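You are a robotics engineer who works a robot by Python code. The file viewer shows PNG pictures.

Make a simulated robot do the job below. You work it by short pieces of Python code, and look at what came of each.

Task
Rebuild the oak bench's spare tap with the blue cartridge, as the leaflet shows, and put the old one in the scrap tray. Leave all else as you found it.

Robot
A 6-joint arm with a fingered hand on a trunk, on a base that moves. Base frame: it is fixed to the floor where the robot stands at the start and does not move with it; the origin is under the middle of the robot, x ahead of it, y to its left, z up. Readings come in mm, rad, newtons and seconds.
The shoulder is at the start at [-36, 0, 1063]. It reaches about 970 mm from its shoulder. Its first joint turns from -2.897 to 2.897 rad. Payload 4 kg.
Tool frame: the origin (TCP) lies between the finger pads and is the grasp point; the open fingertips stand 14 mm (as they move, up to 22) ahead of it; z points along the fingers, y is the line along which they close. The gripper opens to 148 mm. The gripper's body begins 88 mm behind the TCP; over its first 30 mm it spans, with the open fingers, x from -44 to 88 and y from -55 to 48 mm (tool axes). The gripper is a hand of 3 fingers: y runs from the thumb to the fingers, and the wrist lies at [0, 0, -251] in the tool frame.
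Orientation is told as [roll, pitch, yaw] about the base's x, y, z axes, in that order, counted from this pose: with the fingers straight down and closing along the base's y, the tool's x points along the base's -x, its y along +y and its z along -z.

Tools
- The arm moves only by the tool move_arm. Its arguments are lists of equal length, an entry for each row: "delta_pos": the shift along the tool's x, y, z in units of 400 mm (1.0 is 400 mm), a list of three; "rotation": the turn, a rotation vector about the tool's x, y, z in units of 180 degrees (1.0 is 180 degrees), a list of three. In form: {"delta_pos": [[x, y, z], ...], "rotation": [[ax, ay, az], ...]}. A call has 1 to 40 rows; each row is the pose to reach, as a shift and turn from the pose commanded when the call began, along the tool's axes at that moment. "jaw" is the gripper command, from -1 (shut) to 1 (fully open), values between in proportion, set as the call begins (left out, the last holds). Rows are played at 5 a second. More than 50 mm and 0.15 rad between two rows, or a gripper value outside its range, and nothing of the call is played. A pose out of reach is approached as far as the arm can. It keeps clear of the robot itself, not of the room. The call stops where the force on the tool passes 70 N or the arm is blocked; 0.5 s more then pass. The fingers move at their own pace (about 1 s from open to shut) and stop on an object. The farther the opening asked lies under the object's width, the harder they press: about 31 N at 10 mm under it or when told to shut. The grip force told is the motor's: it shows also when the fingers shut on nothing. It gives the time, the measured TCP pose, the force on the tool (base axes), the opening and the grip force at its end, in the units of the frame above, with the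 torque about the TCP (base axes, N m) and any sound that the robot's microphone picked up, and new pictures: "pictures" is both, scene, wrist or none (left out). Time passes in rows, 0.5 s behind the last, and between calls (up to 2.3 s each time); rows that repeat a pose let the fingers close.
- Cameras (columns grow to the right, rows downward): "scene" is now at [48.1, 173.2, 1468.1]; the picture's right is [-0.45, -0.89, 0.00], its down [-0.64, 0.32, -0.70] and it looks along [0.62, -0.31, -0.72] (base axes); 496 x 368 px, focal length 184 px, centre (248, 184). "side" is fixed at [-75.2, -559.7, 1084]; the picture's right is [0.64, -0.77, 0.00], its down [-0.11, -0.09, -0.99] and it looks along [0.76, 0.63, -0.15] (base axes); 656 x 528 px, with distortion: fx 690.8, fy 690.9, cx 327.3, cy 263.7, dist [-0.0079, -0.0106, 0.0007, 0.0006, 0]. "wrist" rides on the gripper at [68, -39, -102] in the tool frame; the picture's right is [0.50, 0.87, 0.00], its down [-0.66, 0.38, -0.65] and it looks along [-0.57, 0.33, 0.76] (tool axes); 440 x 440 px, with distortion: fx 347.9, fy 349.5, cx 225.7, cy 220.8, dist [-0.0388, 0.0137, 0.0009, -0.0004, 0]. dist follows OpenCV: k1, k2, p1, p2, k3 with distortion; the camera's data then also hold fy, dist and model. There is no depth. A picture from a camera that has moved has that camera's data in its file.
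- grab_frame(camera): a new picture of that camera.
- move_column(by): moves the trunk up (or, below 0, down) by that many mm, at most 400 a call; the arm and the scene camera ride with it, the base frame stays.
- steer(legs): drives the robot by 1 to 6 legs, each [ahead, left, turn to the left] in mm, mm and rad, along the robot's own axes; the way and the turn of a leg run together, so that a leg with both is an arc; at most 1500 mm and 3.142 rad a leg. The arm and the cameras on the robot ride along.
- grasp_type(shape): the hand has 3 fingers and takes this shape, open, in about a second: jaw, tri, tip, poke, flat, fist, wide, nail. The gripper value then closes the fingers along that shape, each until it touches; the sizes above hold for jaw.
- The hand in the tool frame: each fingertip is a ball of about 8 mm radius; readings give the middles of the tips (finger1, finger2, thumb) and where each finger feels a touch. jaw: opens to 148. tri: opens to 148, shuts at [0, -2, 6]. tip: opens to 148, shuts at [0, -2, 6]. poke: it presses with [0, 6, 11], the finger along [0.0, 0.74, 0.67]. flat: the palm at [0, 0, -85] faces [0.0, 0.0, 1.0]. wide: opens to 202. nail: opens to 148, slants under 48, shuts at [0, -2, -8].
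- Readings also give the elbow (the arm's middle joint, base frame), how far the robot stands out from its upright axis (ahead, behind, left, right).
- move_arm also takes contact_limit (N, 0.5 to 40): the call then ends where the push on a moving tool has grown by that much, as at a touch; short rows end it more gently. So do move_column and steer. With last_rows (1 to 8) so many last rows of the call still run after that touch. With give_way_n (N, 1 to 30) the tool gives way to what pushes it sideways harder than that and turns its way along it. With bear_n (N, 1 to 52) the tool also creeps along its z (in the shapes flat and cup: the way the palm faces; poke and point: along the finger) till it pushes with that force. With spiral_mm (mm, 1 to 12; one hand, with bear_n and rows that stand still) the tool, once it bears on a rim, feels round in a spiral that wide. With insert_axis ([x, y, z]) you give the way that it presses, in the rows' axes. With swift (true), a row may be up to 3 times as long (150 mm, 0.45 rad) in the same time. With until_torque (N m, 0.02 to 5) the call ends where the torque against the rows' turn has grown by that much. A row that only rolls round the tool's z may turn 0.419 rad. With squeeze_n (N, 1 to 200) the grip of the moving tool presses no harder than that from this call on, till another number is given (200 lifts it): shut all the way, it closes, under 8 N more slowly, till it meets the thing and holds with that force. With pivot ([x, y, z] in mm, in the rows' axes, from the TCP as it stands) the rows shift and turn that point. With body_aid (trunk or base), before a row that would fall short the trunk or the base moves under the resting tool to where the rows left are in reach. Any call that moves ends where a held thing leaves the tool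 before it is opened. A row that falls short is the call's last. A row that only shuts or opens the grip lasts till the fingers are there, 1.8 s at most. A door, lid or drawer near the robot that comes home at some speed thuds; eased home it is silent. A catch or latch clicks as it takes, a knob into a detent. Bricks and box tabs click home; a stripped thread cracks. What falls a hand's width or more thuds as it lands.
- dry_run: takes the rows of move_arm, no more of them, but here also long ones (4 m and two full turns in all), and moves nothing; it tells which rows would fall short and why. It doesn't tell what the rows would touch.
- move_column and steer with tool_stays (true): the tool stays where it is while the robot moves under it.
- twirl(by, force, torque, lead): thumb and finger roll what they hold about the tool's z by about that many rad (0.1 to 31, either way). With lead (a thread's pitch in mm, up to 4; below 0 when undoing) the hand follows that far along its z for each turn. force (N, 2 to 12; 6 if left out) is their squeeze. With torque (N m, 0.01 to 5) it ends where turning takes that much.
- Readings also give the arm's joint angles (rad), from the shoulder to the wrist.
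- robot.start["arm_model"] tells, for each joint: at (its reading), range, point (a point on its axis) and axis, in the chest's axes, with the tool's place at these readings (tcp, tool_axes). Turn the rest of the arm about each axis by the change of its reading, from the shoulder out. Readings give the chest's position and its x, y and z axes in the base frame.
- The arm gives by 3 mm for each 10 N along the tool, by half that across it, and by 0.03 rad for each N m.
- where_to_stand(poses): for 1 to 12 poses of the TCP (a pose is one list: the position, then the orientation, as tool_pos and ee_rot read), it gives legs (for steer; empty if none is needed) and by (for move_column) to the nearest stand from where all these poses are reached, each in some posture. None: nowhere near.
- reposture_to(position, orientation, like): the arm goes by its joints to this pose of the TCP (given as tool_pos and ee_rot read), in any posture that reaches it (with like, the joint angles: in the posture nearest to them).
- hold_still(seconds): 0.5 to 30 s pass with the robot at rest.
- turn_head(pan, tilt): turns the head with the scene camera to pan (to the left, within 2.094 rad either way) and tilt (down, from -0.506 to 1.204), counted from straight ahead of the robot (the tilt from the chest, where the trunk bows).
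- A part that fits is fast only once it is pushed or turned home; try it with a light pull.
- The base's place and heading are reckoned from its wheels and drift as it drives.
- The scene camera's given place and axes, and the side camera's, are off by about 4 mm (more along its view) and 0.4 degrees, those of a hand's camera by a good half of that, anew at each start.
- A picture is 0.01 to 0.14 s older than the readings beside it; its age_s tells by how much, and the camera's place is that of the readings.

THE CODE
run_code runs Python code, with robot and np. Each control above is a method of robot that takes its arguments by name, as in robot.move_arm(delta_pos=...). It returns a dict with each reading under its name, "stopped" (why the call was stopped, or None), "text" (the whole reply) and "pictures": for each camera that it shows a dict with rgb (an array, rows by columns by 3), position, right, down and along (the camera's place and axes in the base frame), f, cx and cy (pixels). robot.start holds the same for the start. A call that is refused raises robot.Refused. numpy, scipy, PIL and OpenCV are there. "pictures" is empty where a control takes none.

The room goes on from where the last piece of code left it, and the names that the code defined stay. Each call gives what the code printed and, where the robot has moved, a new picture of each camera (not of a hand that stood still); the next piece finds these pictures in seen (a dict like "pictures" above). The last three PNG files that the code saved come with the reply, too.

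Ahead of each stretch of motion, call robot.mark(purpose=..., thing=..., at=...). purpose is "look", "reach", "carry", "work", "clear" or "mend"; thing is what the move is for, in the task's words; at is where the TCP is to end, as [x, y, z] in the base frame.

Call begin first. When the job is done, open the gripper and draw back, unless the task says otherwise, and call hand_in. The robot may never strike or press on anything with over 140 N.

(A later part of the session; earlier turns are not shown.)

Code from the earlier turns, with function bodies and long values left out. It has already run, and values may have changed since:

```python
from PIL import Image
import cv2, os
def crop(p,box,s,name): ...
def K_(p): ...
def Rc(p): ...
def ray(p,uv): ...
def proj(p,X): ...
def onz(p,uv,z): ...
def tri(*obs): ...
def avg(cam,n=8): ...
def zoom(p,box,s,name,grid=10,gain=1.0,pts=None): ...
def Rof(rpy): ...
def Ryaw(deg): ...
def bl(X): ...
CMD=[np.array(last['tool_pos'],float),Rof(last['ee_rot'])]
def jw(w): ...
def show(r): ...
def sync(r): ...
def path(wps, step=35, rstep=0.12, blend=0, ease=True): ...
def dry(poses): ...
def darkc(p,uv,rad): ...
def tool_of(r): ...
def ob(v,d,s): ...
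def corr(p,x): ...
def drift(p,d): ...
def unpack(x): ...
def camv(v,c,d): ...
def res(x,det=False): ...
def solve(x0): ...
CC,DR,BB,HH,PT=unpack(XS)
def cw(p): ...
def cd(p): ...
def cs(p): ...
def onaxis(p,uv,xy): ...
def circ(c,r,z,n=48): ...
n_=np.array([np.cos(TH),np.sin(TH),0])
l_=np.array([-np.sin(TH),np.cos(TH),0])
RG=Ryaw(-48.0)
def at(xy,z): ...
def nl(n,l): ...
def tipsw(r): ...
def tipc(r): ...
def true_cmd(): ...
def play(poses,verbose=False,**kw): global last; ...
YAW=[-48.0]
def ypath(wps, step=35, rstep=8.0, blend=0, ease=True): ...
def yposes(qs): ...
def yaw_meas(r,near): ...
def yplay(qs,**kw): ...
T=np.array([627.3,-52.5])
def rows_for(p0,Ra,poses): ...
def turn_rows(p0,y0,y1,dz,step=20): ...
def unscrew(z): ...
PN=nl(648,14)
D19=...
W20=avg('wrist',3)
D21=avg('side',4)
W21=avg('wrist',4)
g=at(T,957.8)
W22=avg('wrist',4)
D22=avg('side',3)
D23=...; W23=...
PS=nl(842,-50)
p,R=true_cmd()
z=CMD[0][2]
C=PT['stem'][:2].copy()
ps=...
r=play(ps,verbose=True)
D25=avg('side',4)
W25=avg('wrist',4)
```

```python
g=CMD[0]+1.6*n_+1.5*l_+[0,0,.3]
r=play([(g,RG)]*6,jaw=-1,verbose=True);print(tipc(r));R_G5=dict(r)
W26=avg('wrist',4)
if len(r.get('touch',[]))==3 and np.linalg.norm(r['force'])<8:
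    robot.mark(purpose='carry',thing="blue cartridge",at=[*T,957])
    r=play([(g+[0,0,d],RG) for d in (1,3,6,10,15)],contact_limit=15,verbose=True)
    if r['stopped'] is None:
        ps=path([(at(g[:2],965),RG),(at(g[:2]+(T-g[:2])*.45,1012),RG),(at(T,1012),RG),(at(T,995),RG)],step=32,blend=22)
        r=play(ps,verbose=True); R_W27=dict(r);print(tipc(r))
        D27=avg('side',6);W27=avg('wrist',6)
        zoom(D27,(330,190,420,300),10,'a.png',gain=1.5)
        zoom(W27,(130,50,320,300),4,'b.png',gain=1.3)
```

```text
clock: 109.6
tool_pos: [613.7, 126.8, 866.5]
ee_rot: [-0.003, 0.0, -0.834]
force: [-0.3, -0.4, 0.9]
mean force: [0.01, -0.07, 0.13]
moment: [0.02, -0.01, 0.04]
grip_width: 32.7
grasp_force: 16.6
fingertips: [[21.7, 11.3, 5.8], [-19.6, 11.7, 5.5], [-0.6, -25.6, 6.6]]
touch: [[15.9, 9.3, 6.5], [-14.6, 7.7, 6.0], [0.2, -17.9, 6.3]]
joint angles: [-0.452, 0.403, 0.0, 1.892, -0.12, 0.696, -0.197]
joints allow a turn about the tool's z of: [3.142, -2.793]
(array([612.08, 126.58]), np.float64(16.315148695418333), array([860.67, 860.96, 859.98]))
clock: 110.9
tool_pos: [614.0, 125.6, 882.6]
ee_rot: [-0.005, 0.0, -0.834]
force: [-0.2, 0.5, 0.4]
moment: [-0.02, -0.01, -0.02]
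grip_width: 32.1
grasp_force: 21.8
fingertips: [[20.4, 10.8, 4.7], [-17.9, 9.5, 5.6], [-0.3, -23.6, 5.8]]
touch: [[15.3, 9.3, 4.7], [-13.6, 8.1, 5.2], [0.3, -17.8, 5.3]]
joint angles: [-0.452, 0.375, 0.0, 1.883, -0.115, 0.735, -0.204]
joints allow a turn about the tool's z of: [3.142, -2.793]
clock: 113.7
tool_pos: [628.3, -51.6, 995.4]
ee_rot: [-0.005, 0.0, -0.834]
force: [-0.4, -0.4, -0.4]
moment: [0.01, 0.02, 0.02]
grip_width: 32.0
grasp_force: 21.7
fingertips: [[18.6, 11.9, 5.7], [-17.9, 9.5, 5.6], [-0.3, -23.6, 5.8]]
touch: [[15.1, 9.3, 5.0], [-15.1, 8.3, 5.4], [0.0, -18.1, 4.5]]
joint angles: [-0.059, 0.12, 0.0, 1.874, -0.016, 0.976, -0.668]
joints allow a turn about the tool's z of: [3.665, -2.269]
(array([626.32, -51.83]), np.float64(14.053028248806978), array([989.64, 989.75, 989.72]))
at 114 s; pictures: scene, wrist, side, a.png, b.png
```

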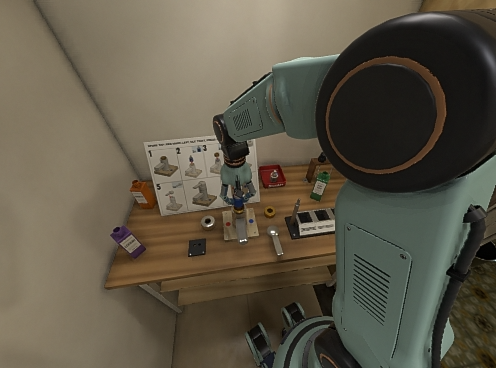

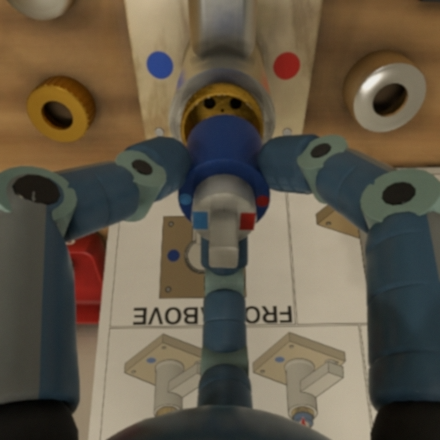

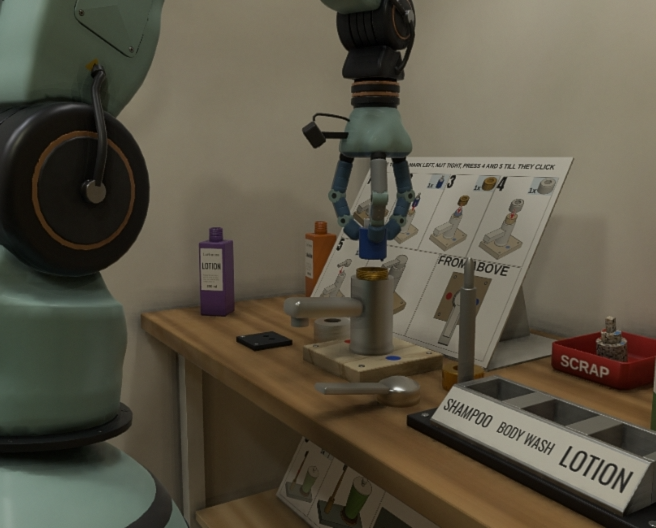

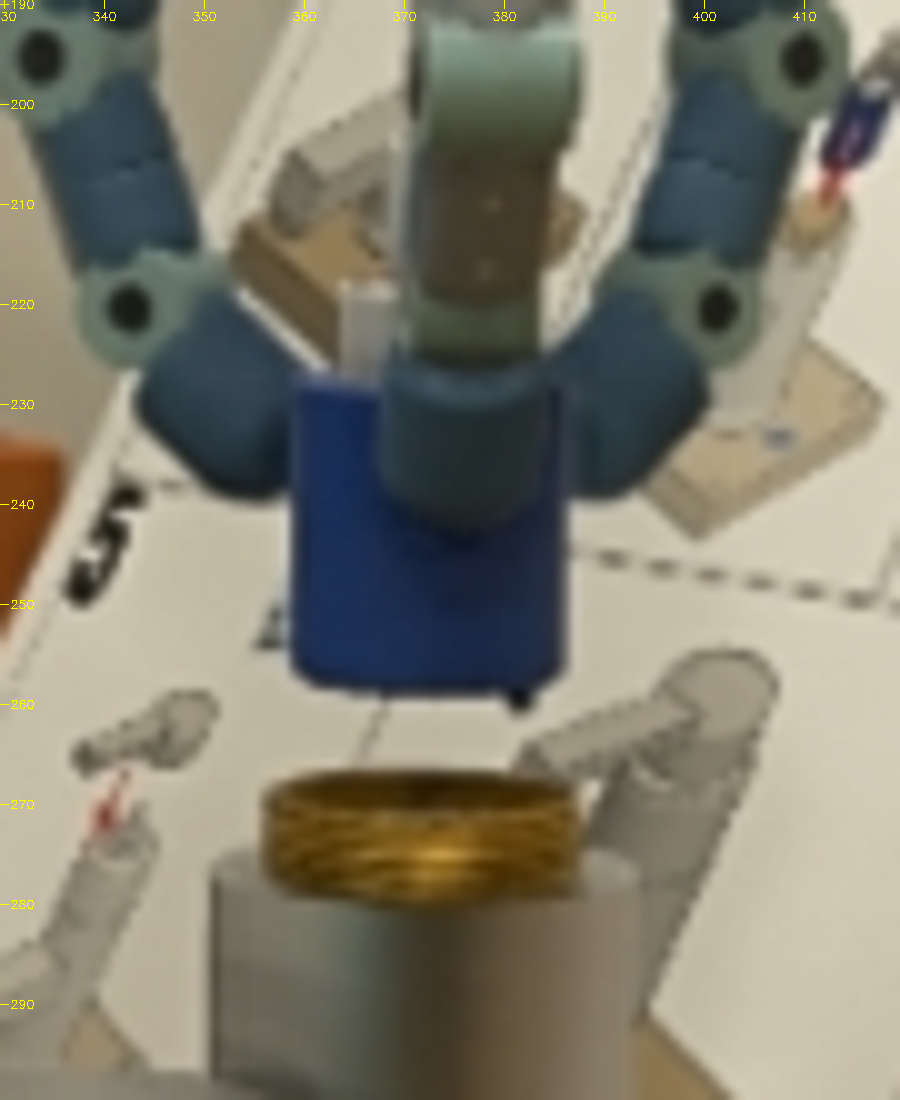

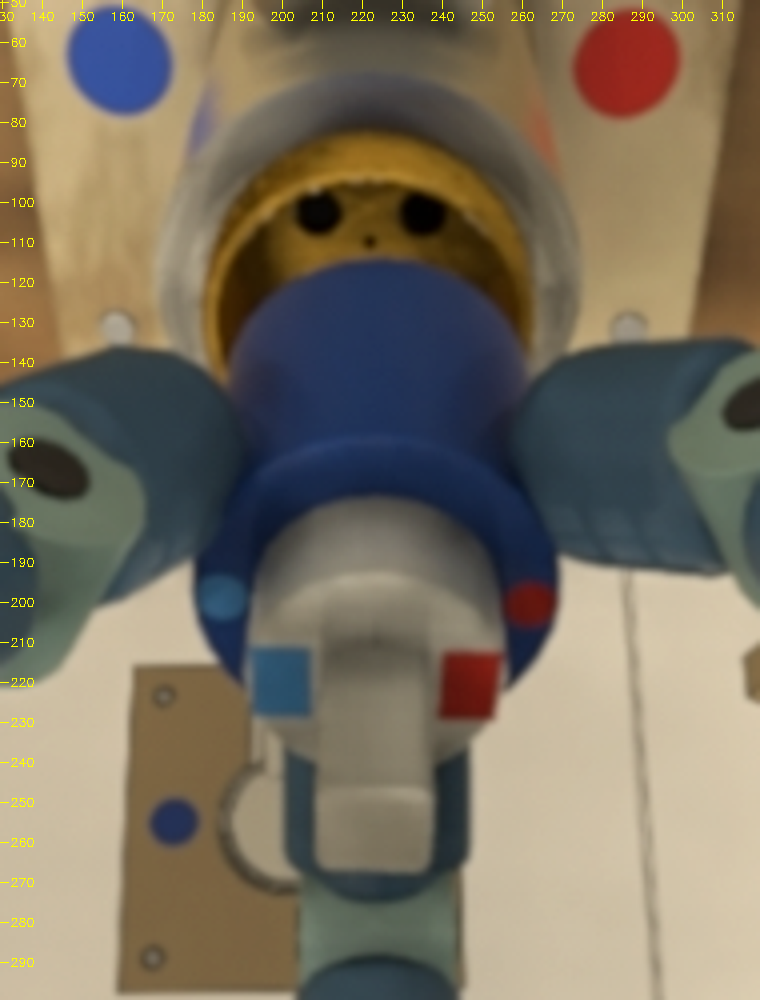

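```python
def edges(p,v0,v1,u0,u1,ch=None):
    a=p['rgb'][v0:v1].astype(float).mean(0); g=np.linalg.norm(np.diff(a,axis=0),axis=1)
    out=[]
    for u in (u0,u1):
        k=int(round(u)); idx=np.arange(k-3,k+3); j=idx[np.argmax(g[idx])]; w=g[j-1:j+2]
        out.append(float((w*(np.arange(j-1,j+2)+.5)).sum()/w.sum()))
    return [round(o,2) for o in out],round(float(np.mean(out)),2)
print(edges(D27,246,255,358.6,386),edges(D27,270,274,356,387.5),edges(D27,282,292,350.6,393),edges(D19,261,267,358,385.7),edges(D23,240,248,358,385.5))
g=at(T,984.5)-1.2*n_-1.0*l_
YAW[0]=-48.
r=yplay([np.r_[g+[0,0,6],-47.2],np.r_[g+[0,0,2],-46.6],np.r_[g,-46.6]],verbose=False)
D28=avg('side',6);W28=avg('wrist',6)
print(edges(D28,254,263,358.6,386),edges(D28,271,275,356,387.5))
zoom(D28,(330,200,420,300),10,'a.png',gain=1.5)
zoom(W28,(150,50,300,280),5,'b.png',gain=1.3)
```

```text
([358.61, 386.15], 372.38) ([355.8, 388.26], 372.03) ([350.4, 395.5], 372.95) ([357.95, 385.53], 371.74) ([357.73, 385.2], 371.46)
stopped: None | t 114.7 pos [626.0, -55.1, 984.8] rot [-0.005, 0.001, -0.816] F [0.2, -0.1, -0.5] M [-0.01, 0.0, 0.01] w 32.0 g 21.8
([358.64, 386.11], 372.38) ([355.79, 386.85], 371.32)
at 115 s; pictures: scene, wrist, side, a.png, b.png
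```

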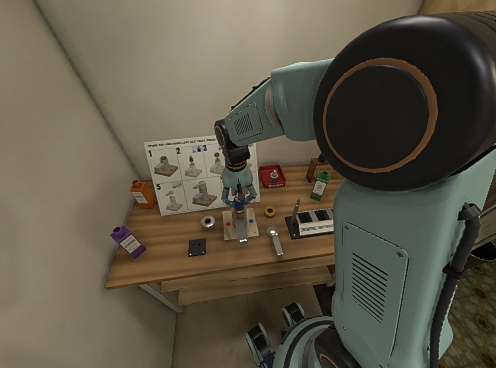

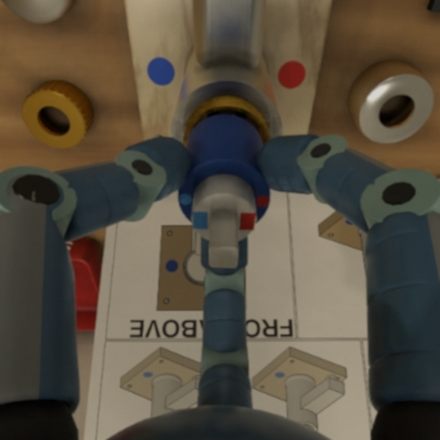

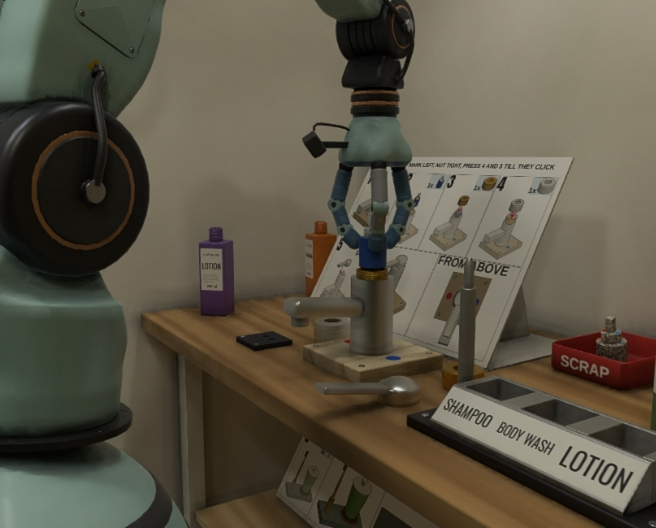

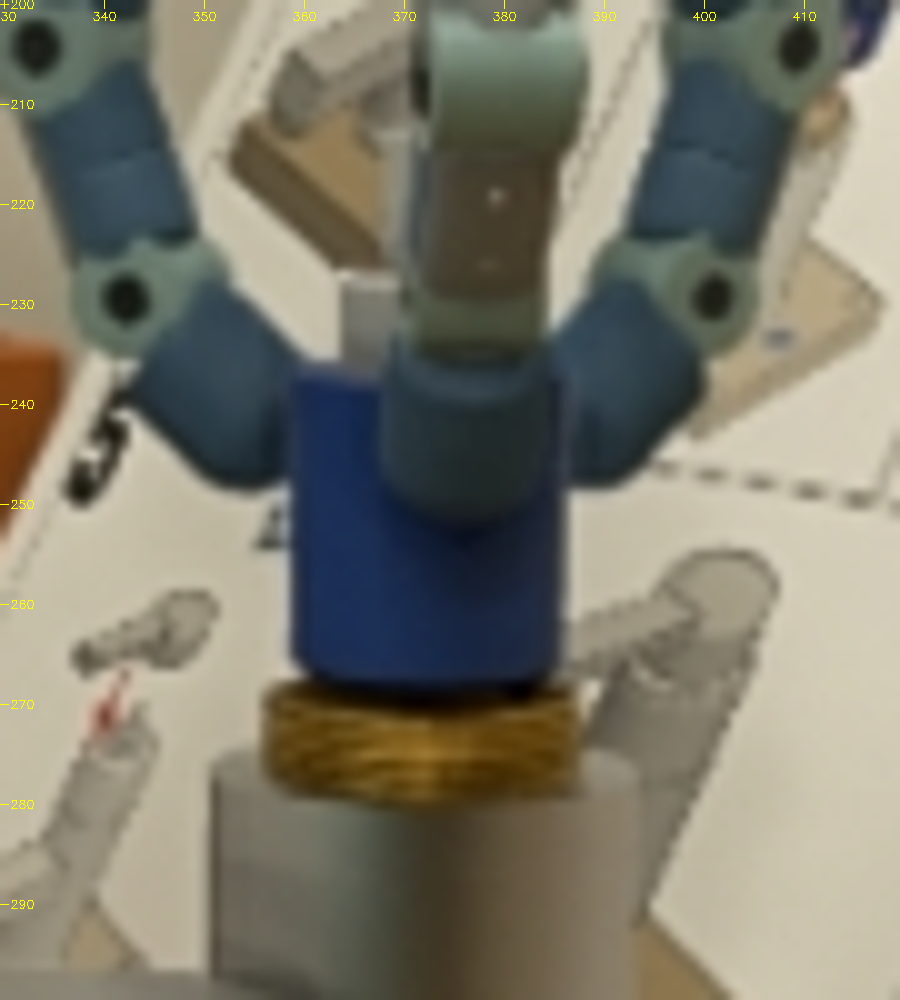

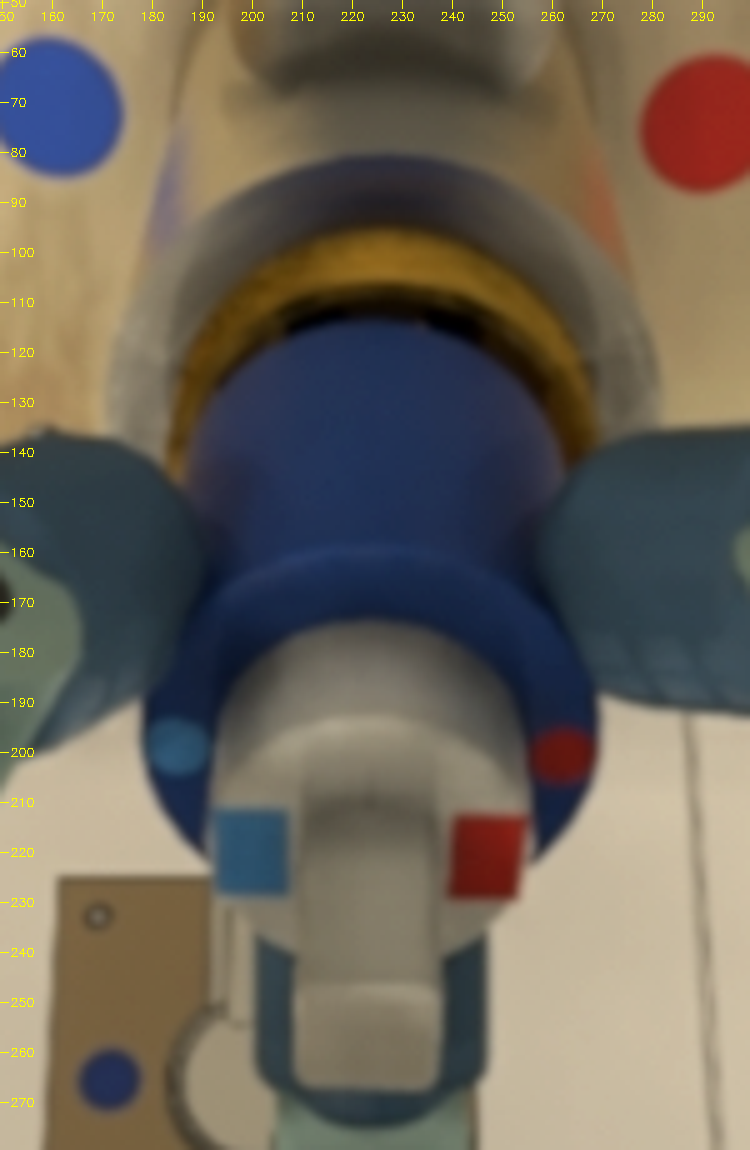

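```python
g2=g+0.55*l_-0.1*n_
robot.mark(purpose='carry',thing="blue cartridge",at=[*T,956])
qs=[np.r_[at(g2,z),-46.6] for z in [983.5,982,980,977,974,971,968,965,962,960,958,956,954,952]]
r=yplay(qs,contact_limit=8,verbose=True)
D29=avg('side',6);W29=avg('wrist',6)
zoom(D29,(330,200,420,300),10,'a.png',gain=1.5)
zoom(W29,(150,50,300,280),5,'b.png',gain=1.3)
```

```text
clock: 117.9
tool_pos: [625.7, -53.4, 959.5]
ee_rot: [-0.005, -0.001, -0.816]
force: [-0.1, 0.6, 0.4]
moment: [0.0, -0.02, -0.03]
grip_width: 32.8
grasp_force: 31.1
fingertips: [[19.2, 11.1, 5.3], [-16.9, 10.7, 4.9], [-0.2, -22.3, 4.5]]
touch: [[14.5, 9.0, 4.6], [-13.9, 8.7, 5.1], [0.5, -18.0, 3.8]]
joint angles: [-0.059, 0.166, 0.0, 1.932, -0.017, 0.873, -0.684]
joints allow a turn about the tool's z of: [3.665, -2.269]
stopped in row 14: the force on the tool changed by as much as was asked; the commanded pose now lies on the row's line, as far along as the tool got
at 118 s; pictures: scene, wrist, side, a.png, b.png
```

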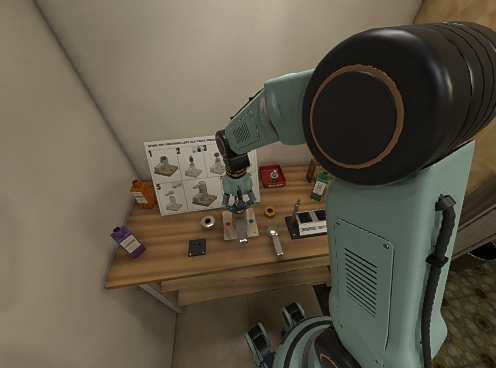

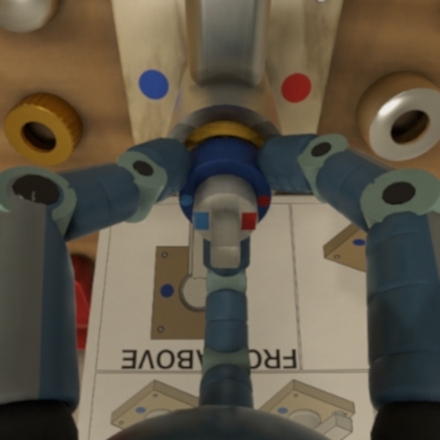

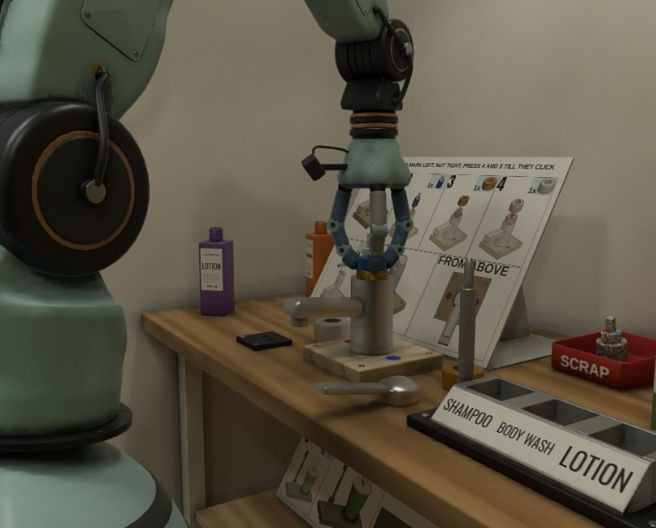

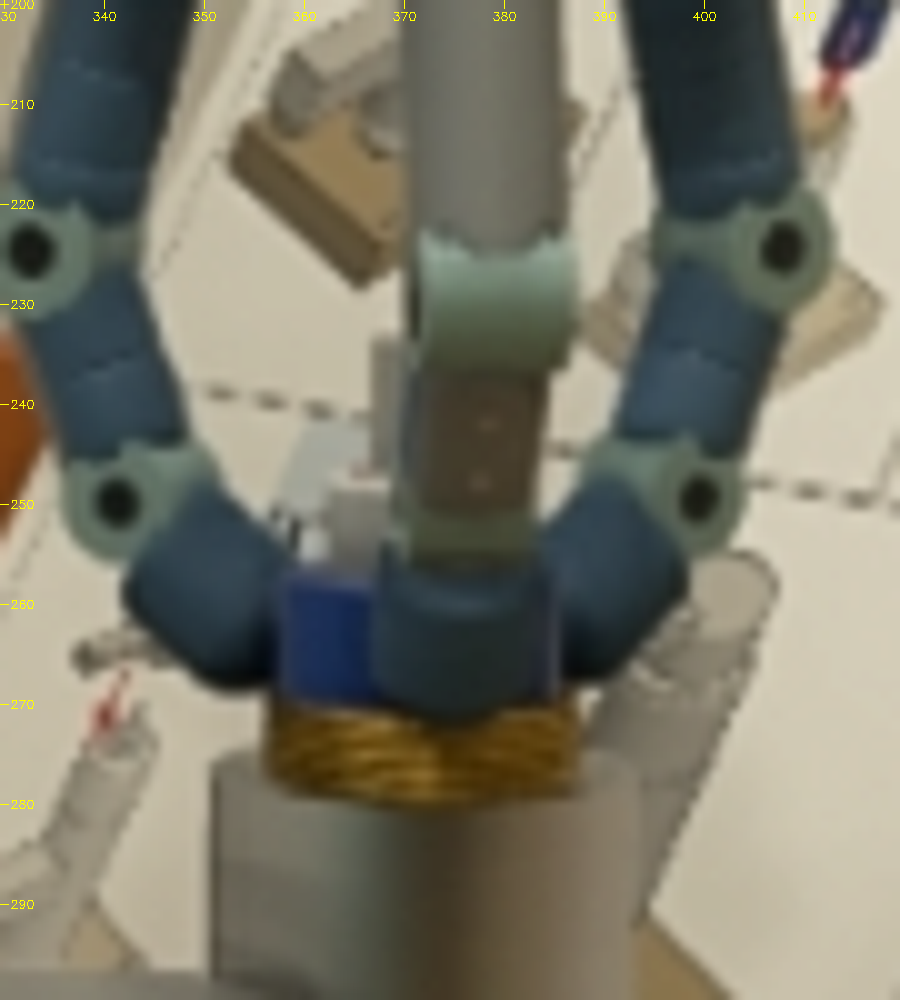

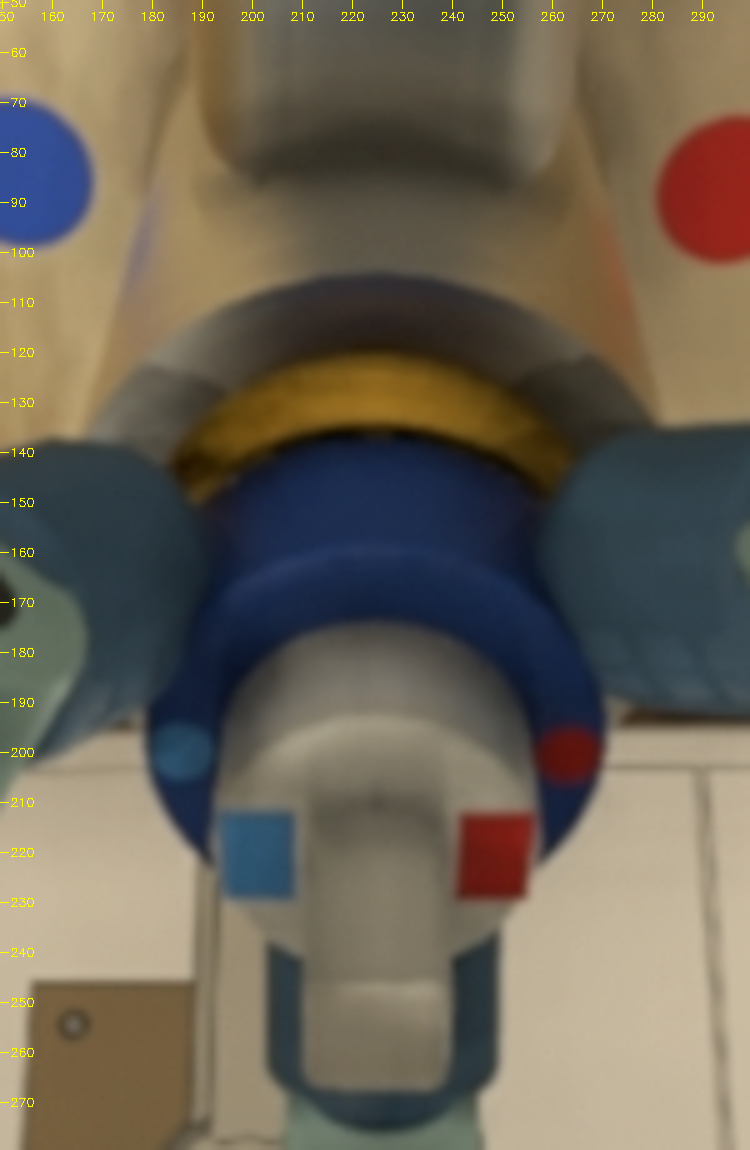

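```python
def pair(a,b,box,s,name,gain=1.4):
    zoom(a,box,s,'t1.png',gain=gain);zoom(b,box,s,'t2.png',gain=gain)
    Image.fromarray(np.hstack([np.array(Image.open('t1.png')),np.array(Image.open('t2.png'))])).save(name)
    os.remove('t1.png');os.remove('t2.png')
pair(D22,D29,(335,215,405,290),11,'a.png')
pair(W22,W29,(150,70,300,280),5,'b.png')
pair(W23,W27,(180,80,265,130),9,'c.png',gain=2)
for D in (D22,D29): print(darkc(D,(341.3,250.3),4),darkc(D,(399.5,250),4))
p,R=true_cmd();print(p,CMD[0])
```

```text
(341.8210272873194, 250.71573901349183) (400.6653197470133, 250.5768063629975)
(341.34955038044734, 249.8549688724925) (399.41179872758823, 249.46616541353384)
[626.15 -52.72 959.3 ] [625.92 -52.53 959.5 ]
at 118 s; pictures: scene, wrist, side, a.png, b.png, c.png
```

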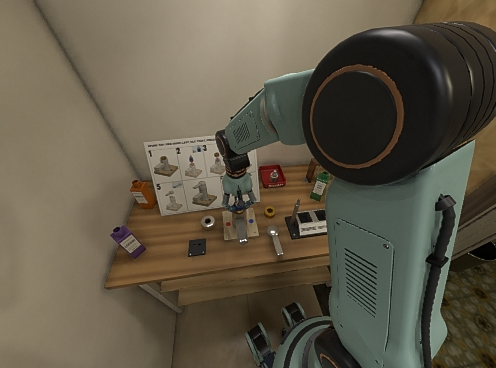

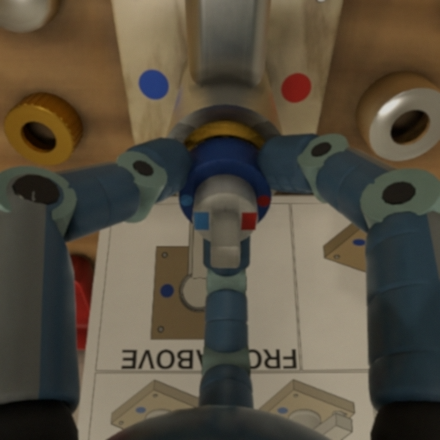

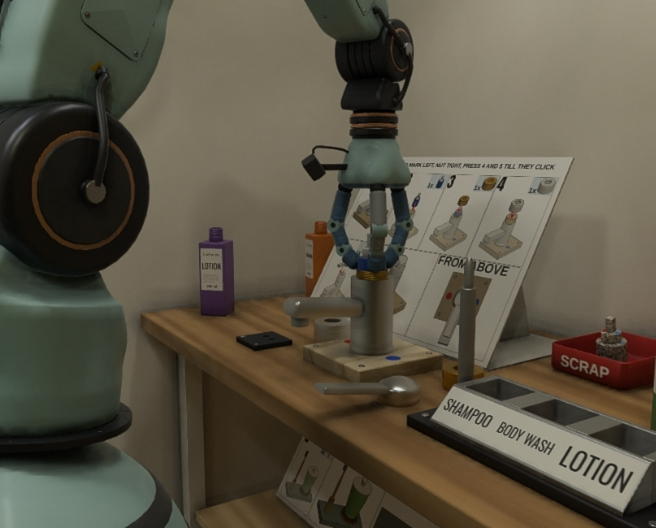

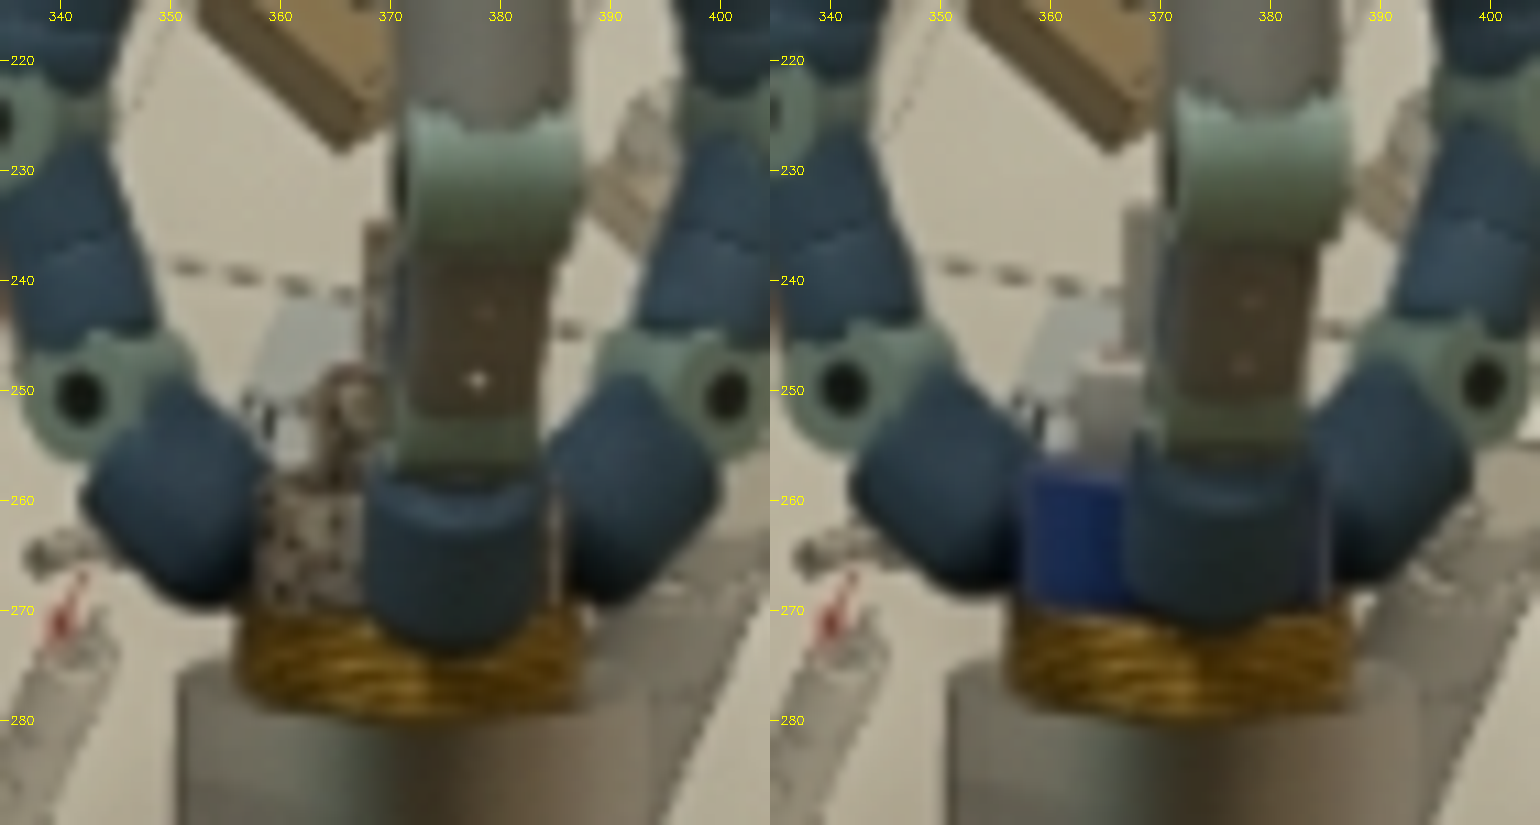

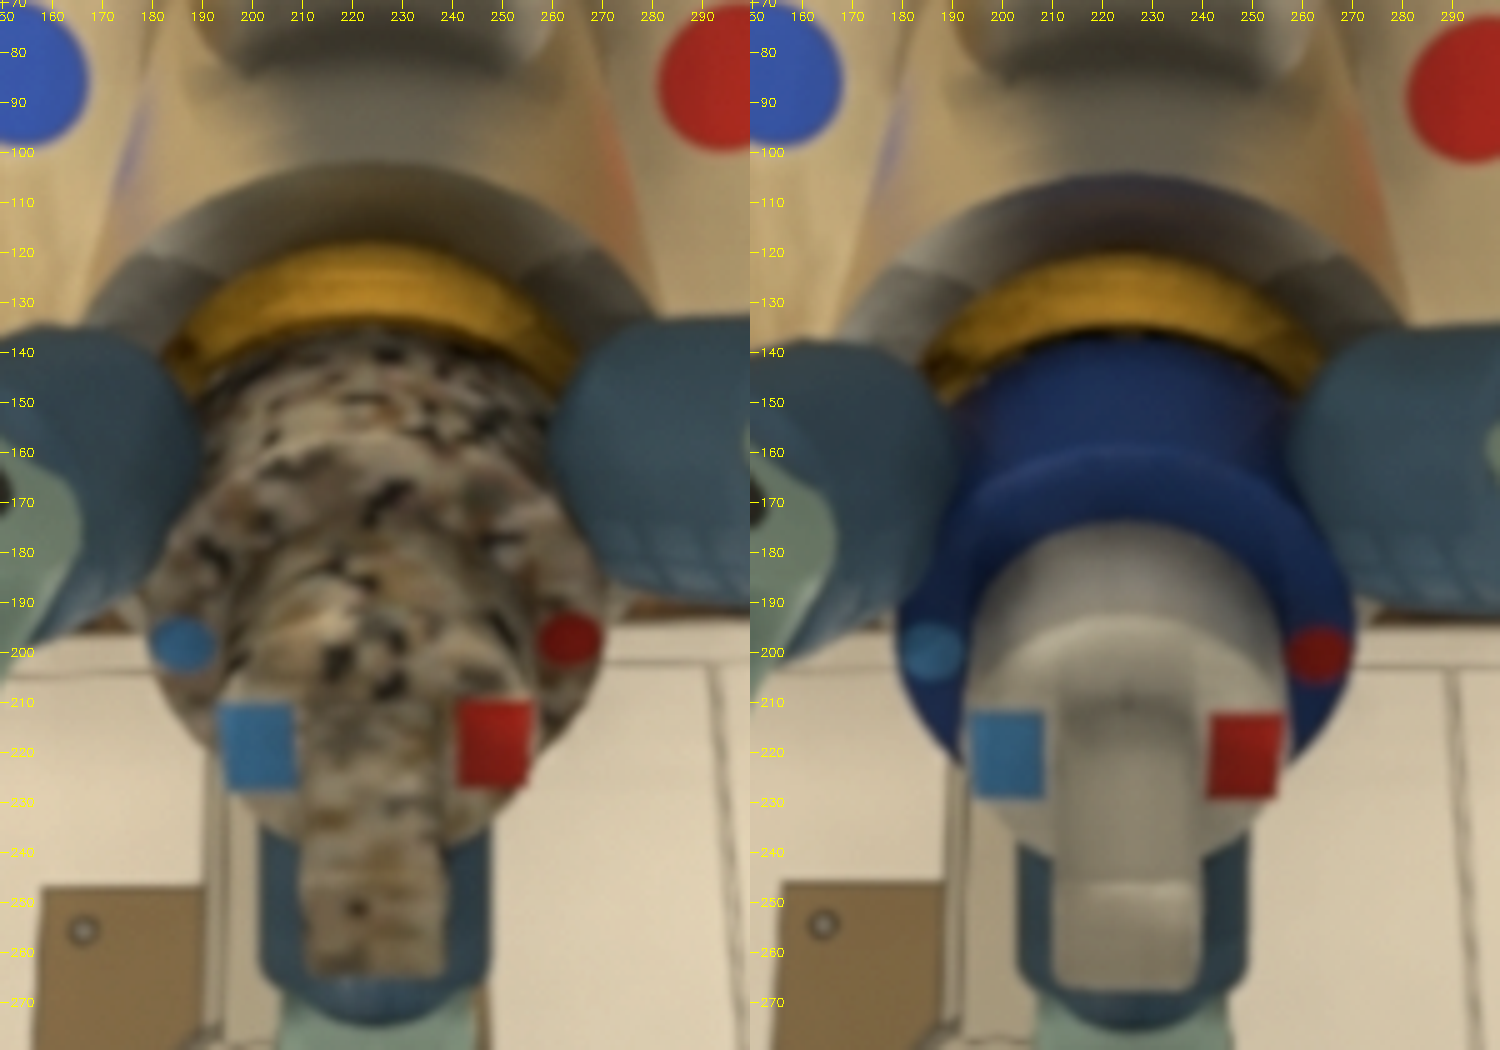

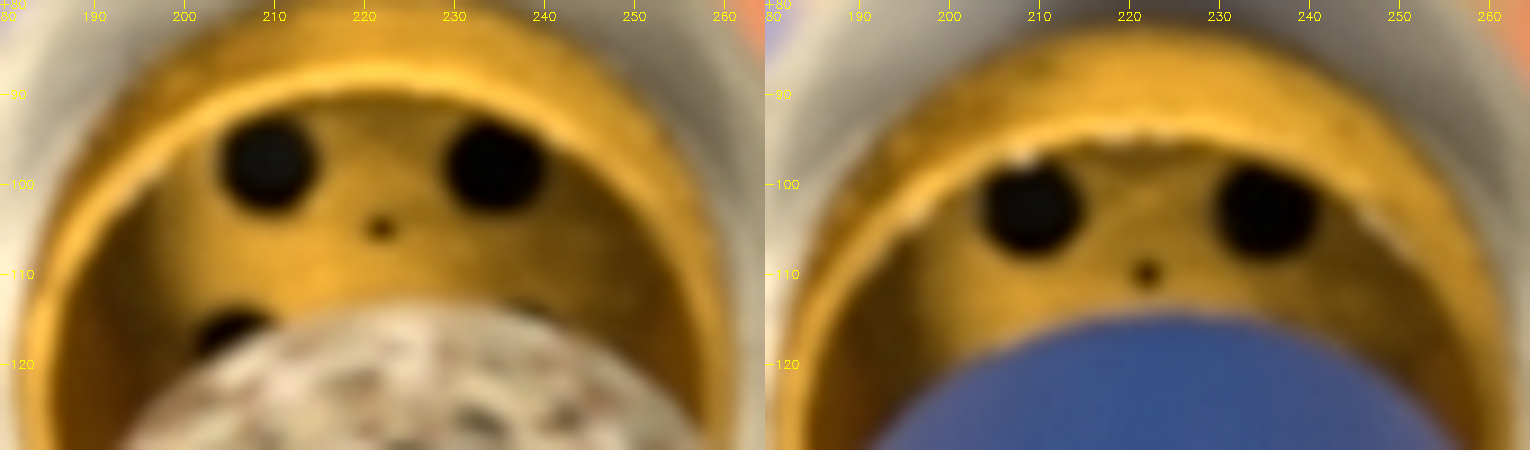

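```python
CMD[0]=p.copy();CMD[0][:2]=g2[:2]
g=CMD[0].copy()
robot.mark(purpose='clear',thing="blue cartridge",at=list(g))
r=yplay([np.r_[g-[0,0,.8],-46.6]]*2,jaw=jw(56),verbose=True)
D30=avg('side',6);W30=avg('wrist',6)
pair(D21,D30,(335,215,405,290),11,'a.png')
pair(W21,W30,(150,70,300,280),5,'b.png')
```

```text
clock: 119.3
tool_pos: [625.7, -53.5, 959.4]
ee_rot: [-0.005, 0.001, -0.816]
force: [1.0, -0.4, 0.0]
moment: [0.0, 0.02, 0.02]
grip_width: 55.7
grasp_force: 0.1
fingertips: [[31.4, 17.5, 6.0], [-31.1, 18.6, 5.8], [0.0, -35.6, 5.1]]
joint angles: [-0.058, 0.166, 0.0, 1.93, -0.017, 0.874, -0.686]
joints allow a turn about the tool's z of: [3.665, -2.269]
at 119 s; pictures: scene, wrist, side, a.png, b.png
```

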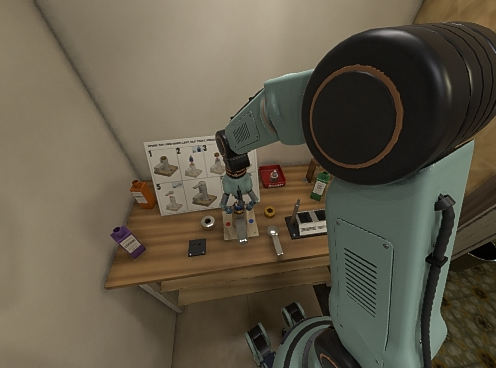

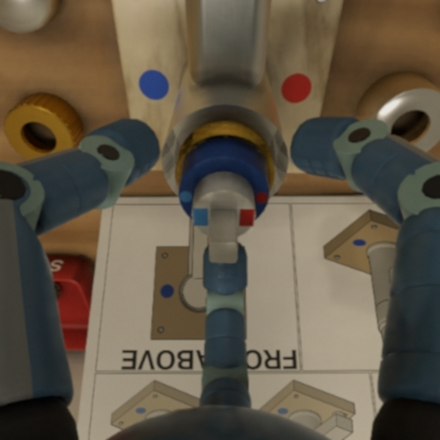

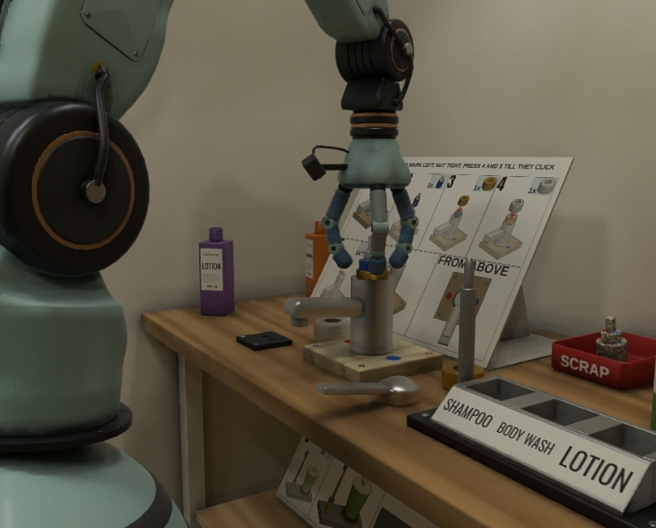

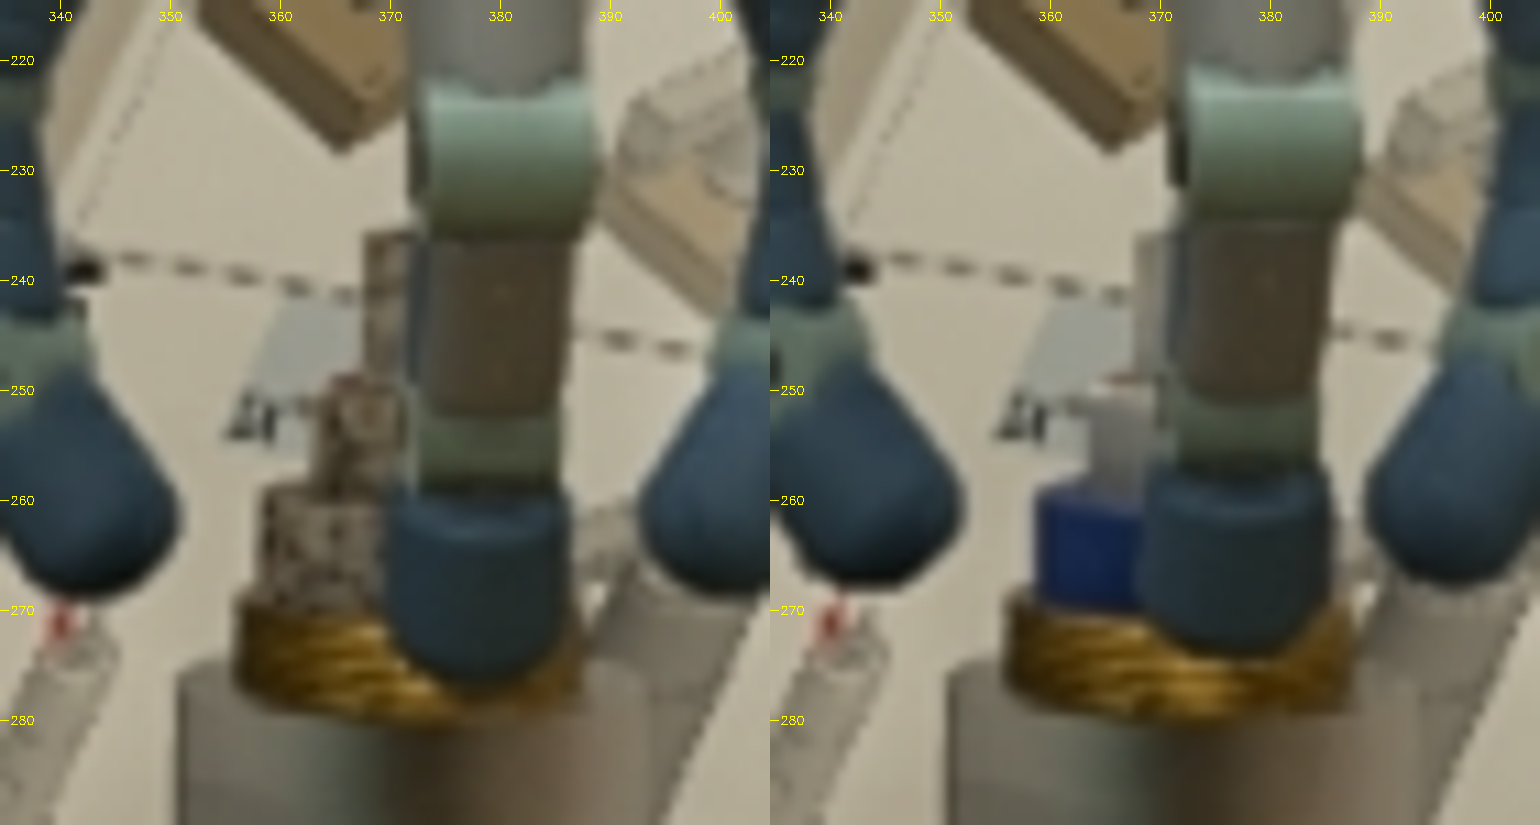

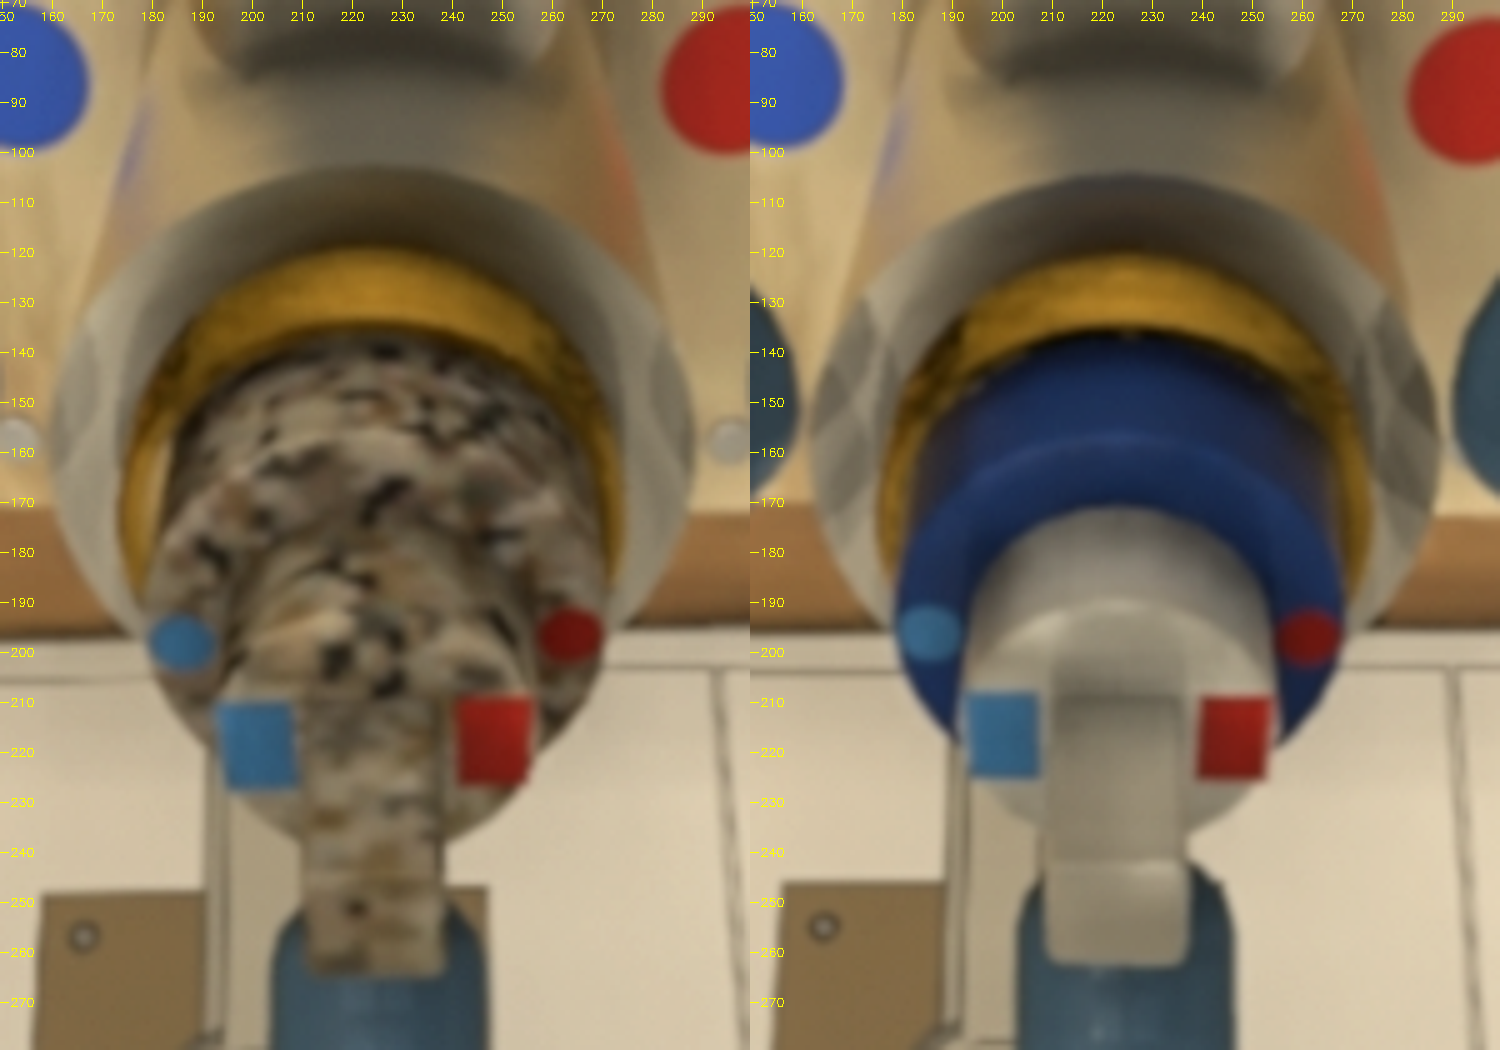

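```python
robot.mark(purpose='reach',thing="spare tap's nut",at=[*PN,839])
qs=ypath([(at(CMD[0][:2],1015),-47),(at(T+(PN-T)*.5,1026),-48),(at(PN,1000),-48),(at(PN,839),-48)],step=35,blend=22)
r=yplay(qs,jaw=jw(64),verbose=True);print(tipc(r))
W31=avg('wrist',4);D31=avg('side',4)
pair(W20,W31,(140,100,310,280),4.5,'a.png')
zoom(D31,(340,225,405,290),12,'b.png',gain=1.4)
```

```text
clock: 122.4
tool_pos: [620.7, -188.6, 837.0]
ee_rot: [-0.002, 0.003, -0.836]
force: [-0.4, 0.9, -0.5]
moment: [-0.04, 0.03, -0.03]
grip_width: 63.4
grasp_force: 0.0
fingertips: [[33.8, 20.3, 6.3], [-34.1, 19.9, 5.9], [0.4, -39.7, 5.8]]
joint angles: [0.253, 0.405, 0.0, 1.99, 0.077, 0.583, -1.049]
joints allow a turn about the tool's z of: [4.014, -1.92]
(array([ 620.58, -188.73]), np.float64(31.53839803736941), array([830.76, 830.96, 831.28]))
at 122 s; pictures: scene, wrist, side, a.png, b.png
```

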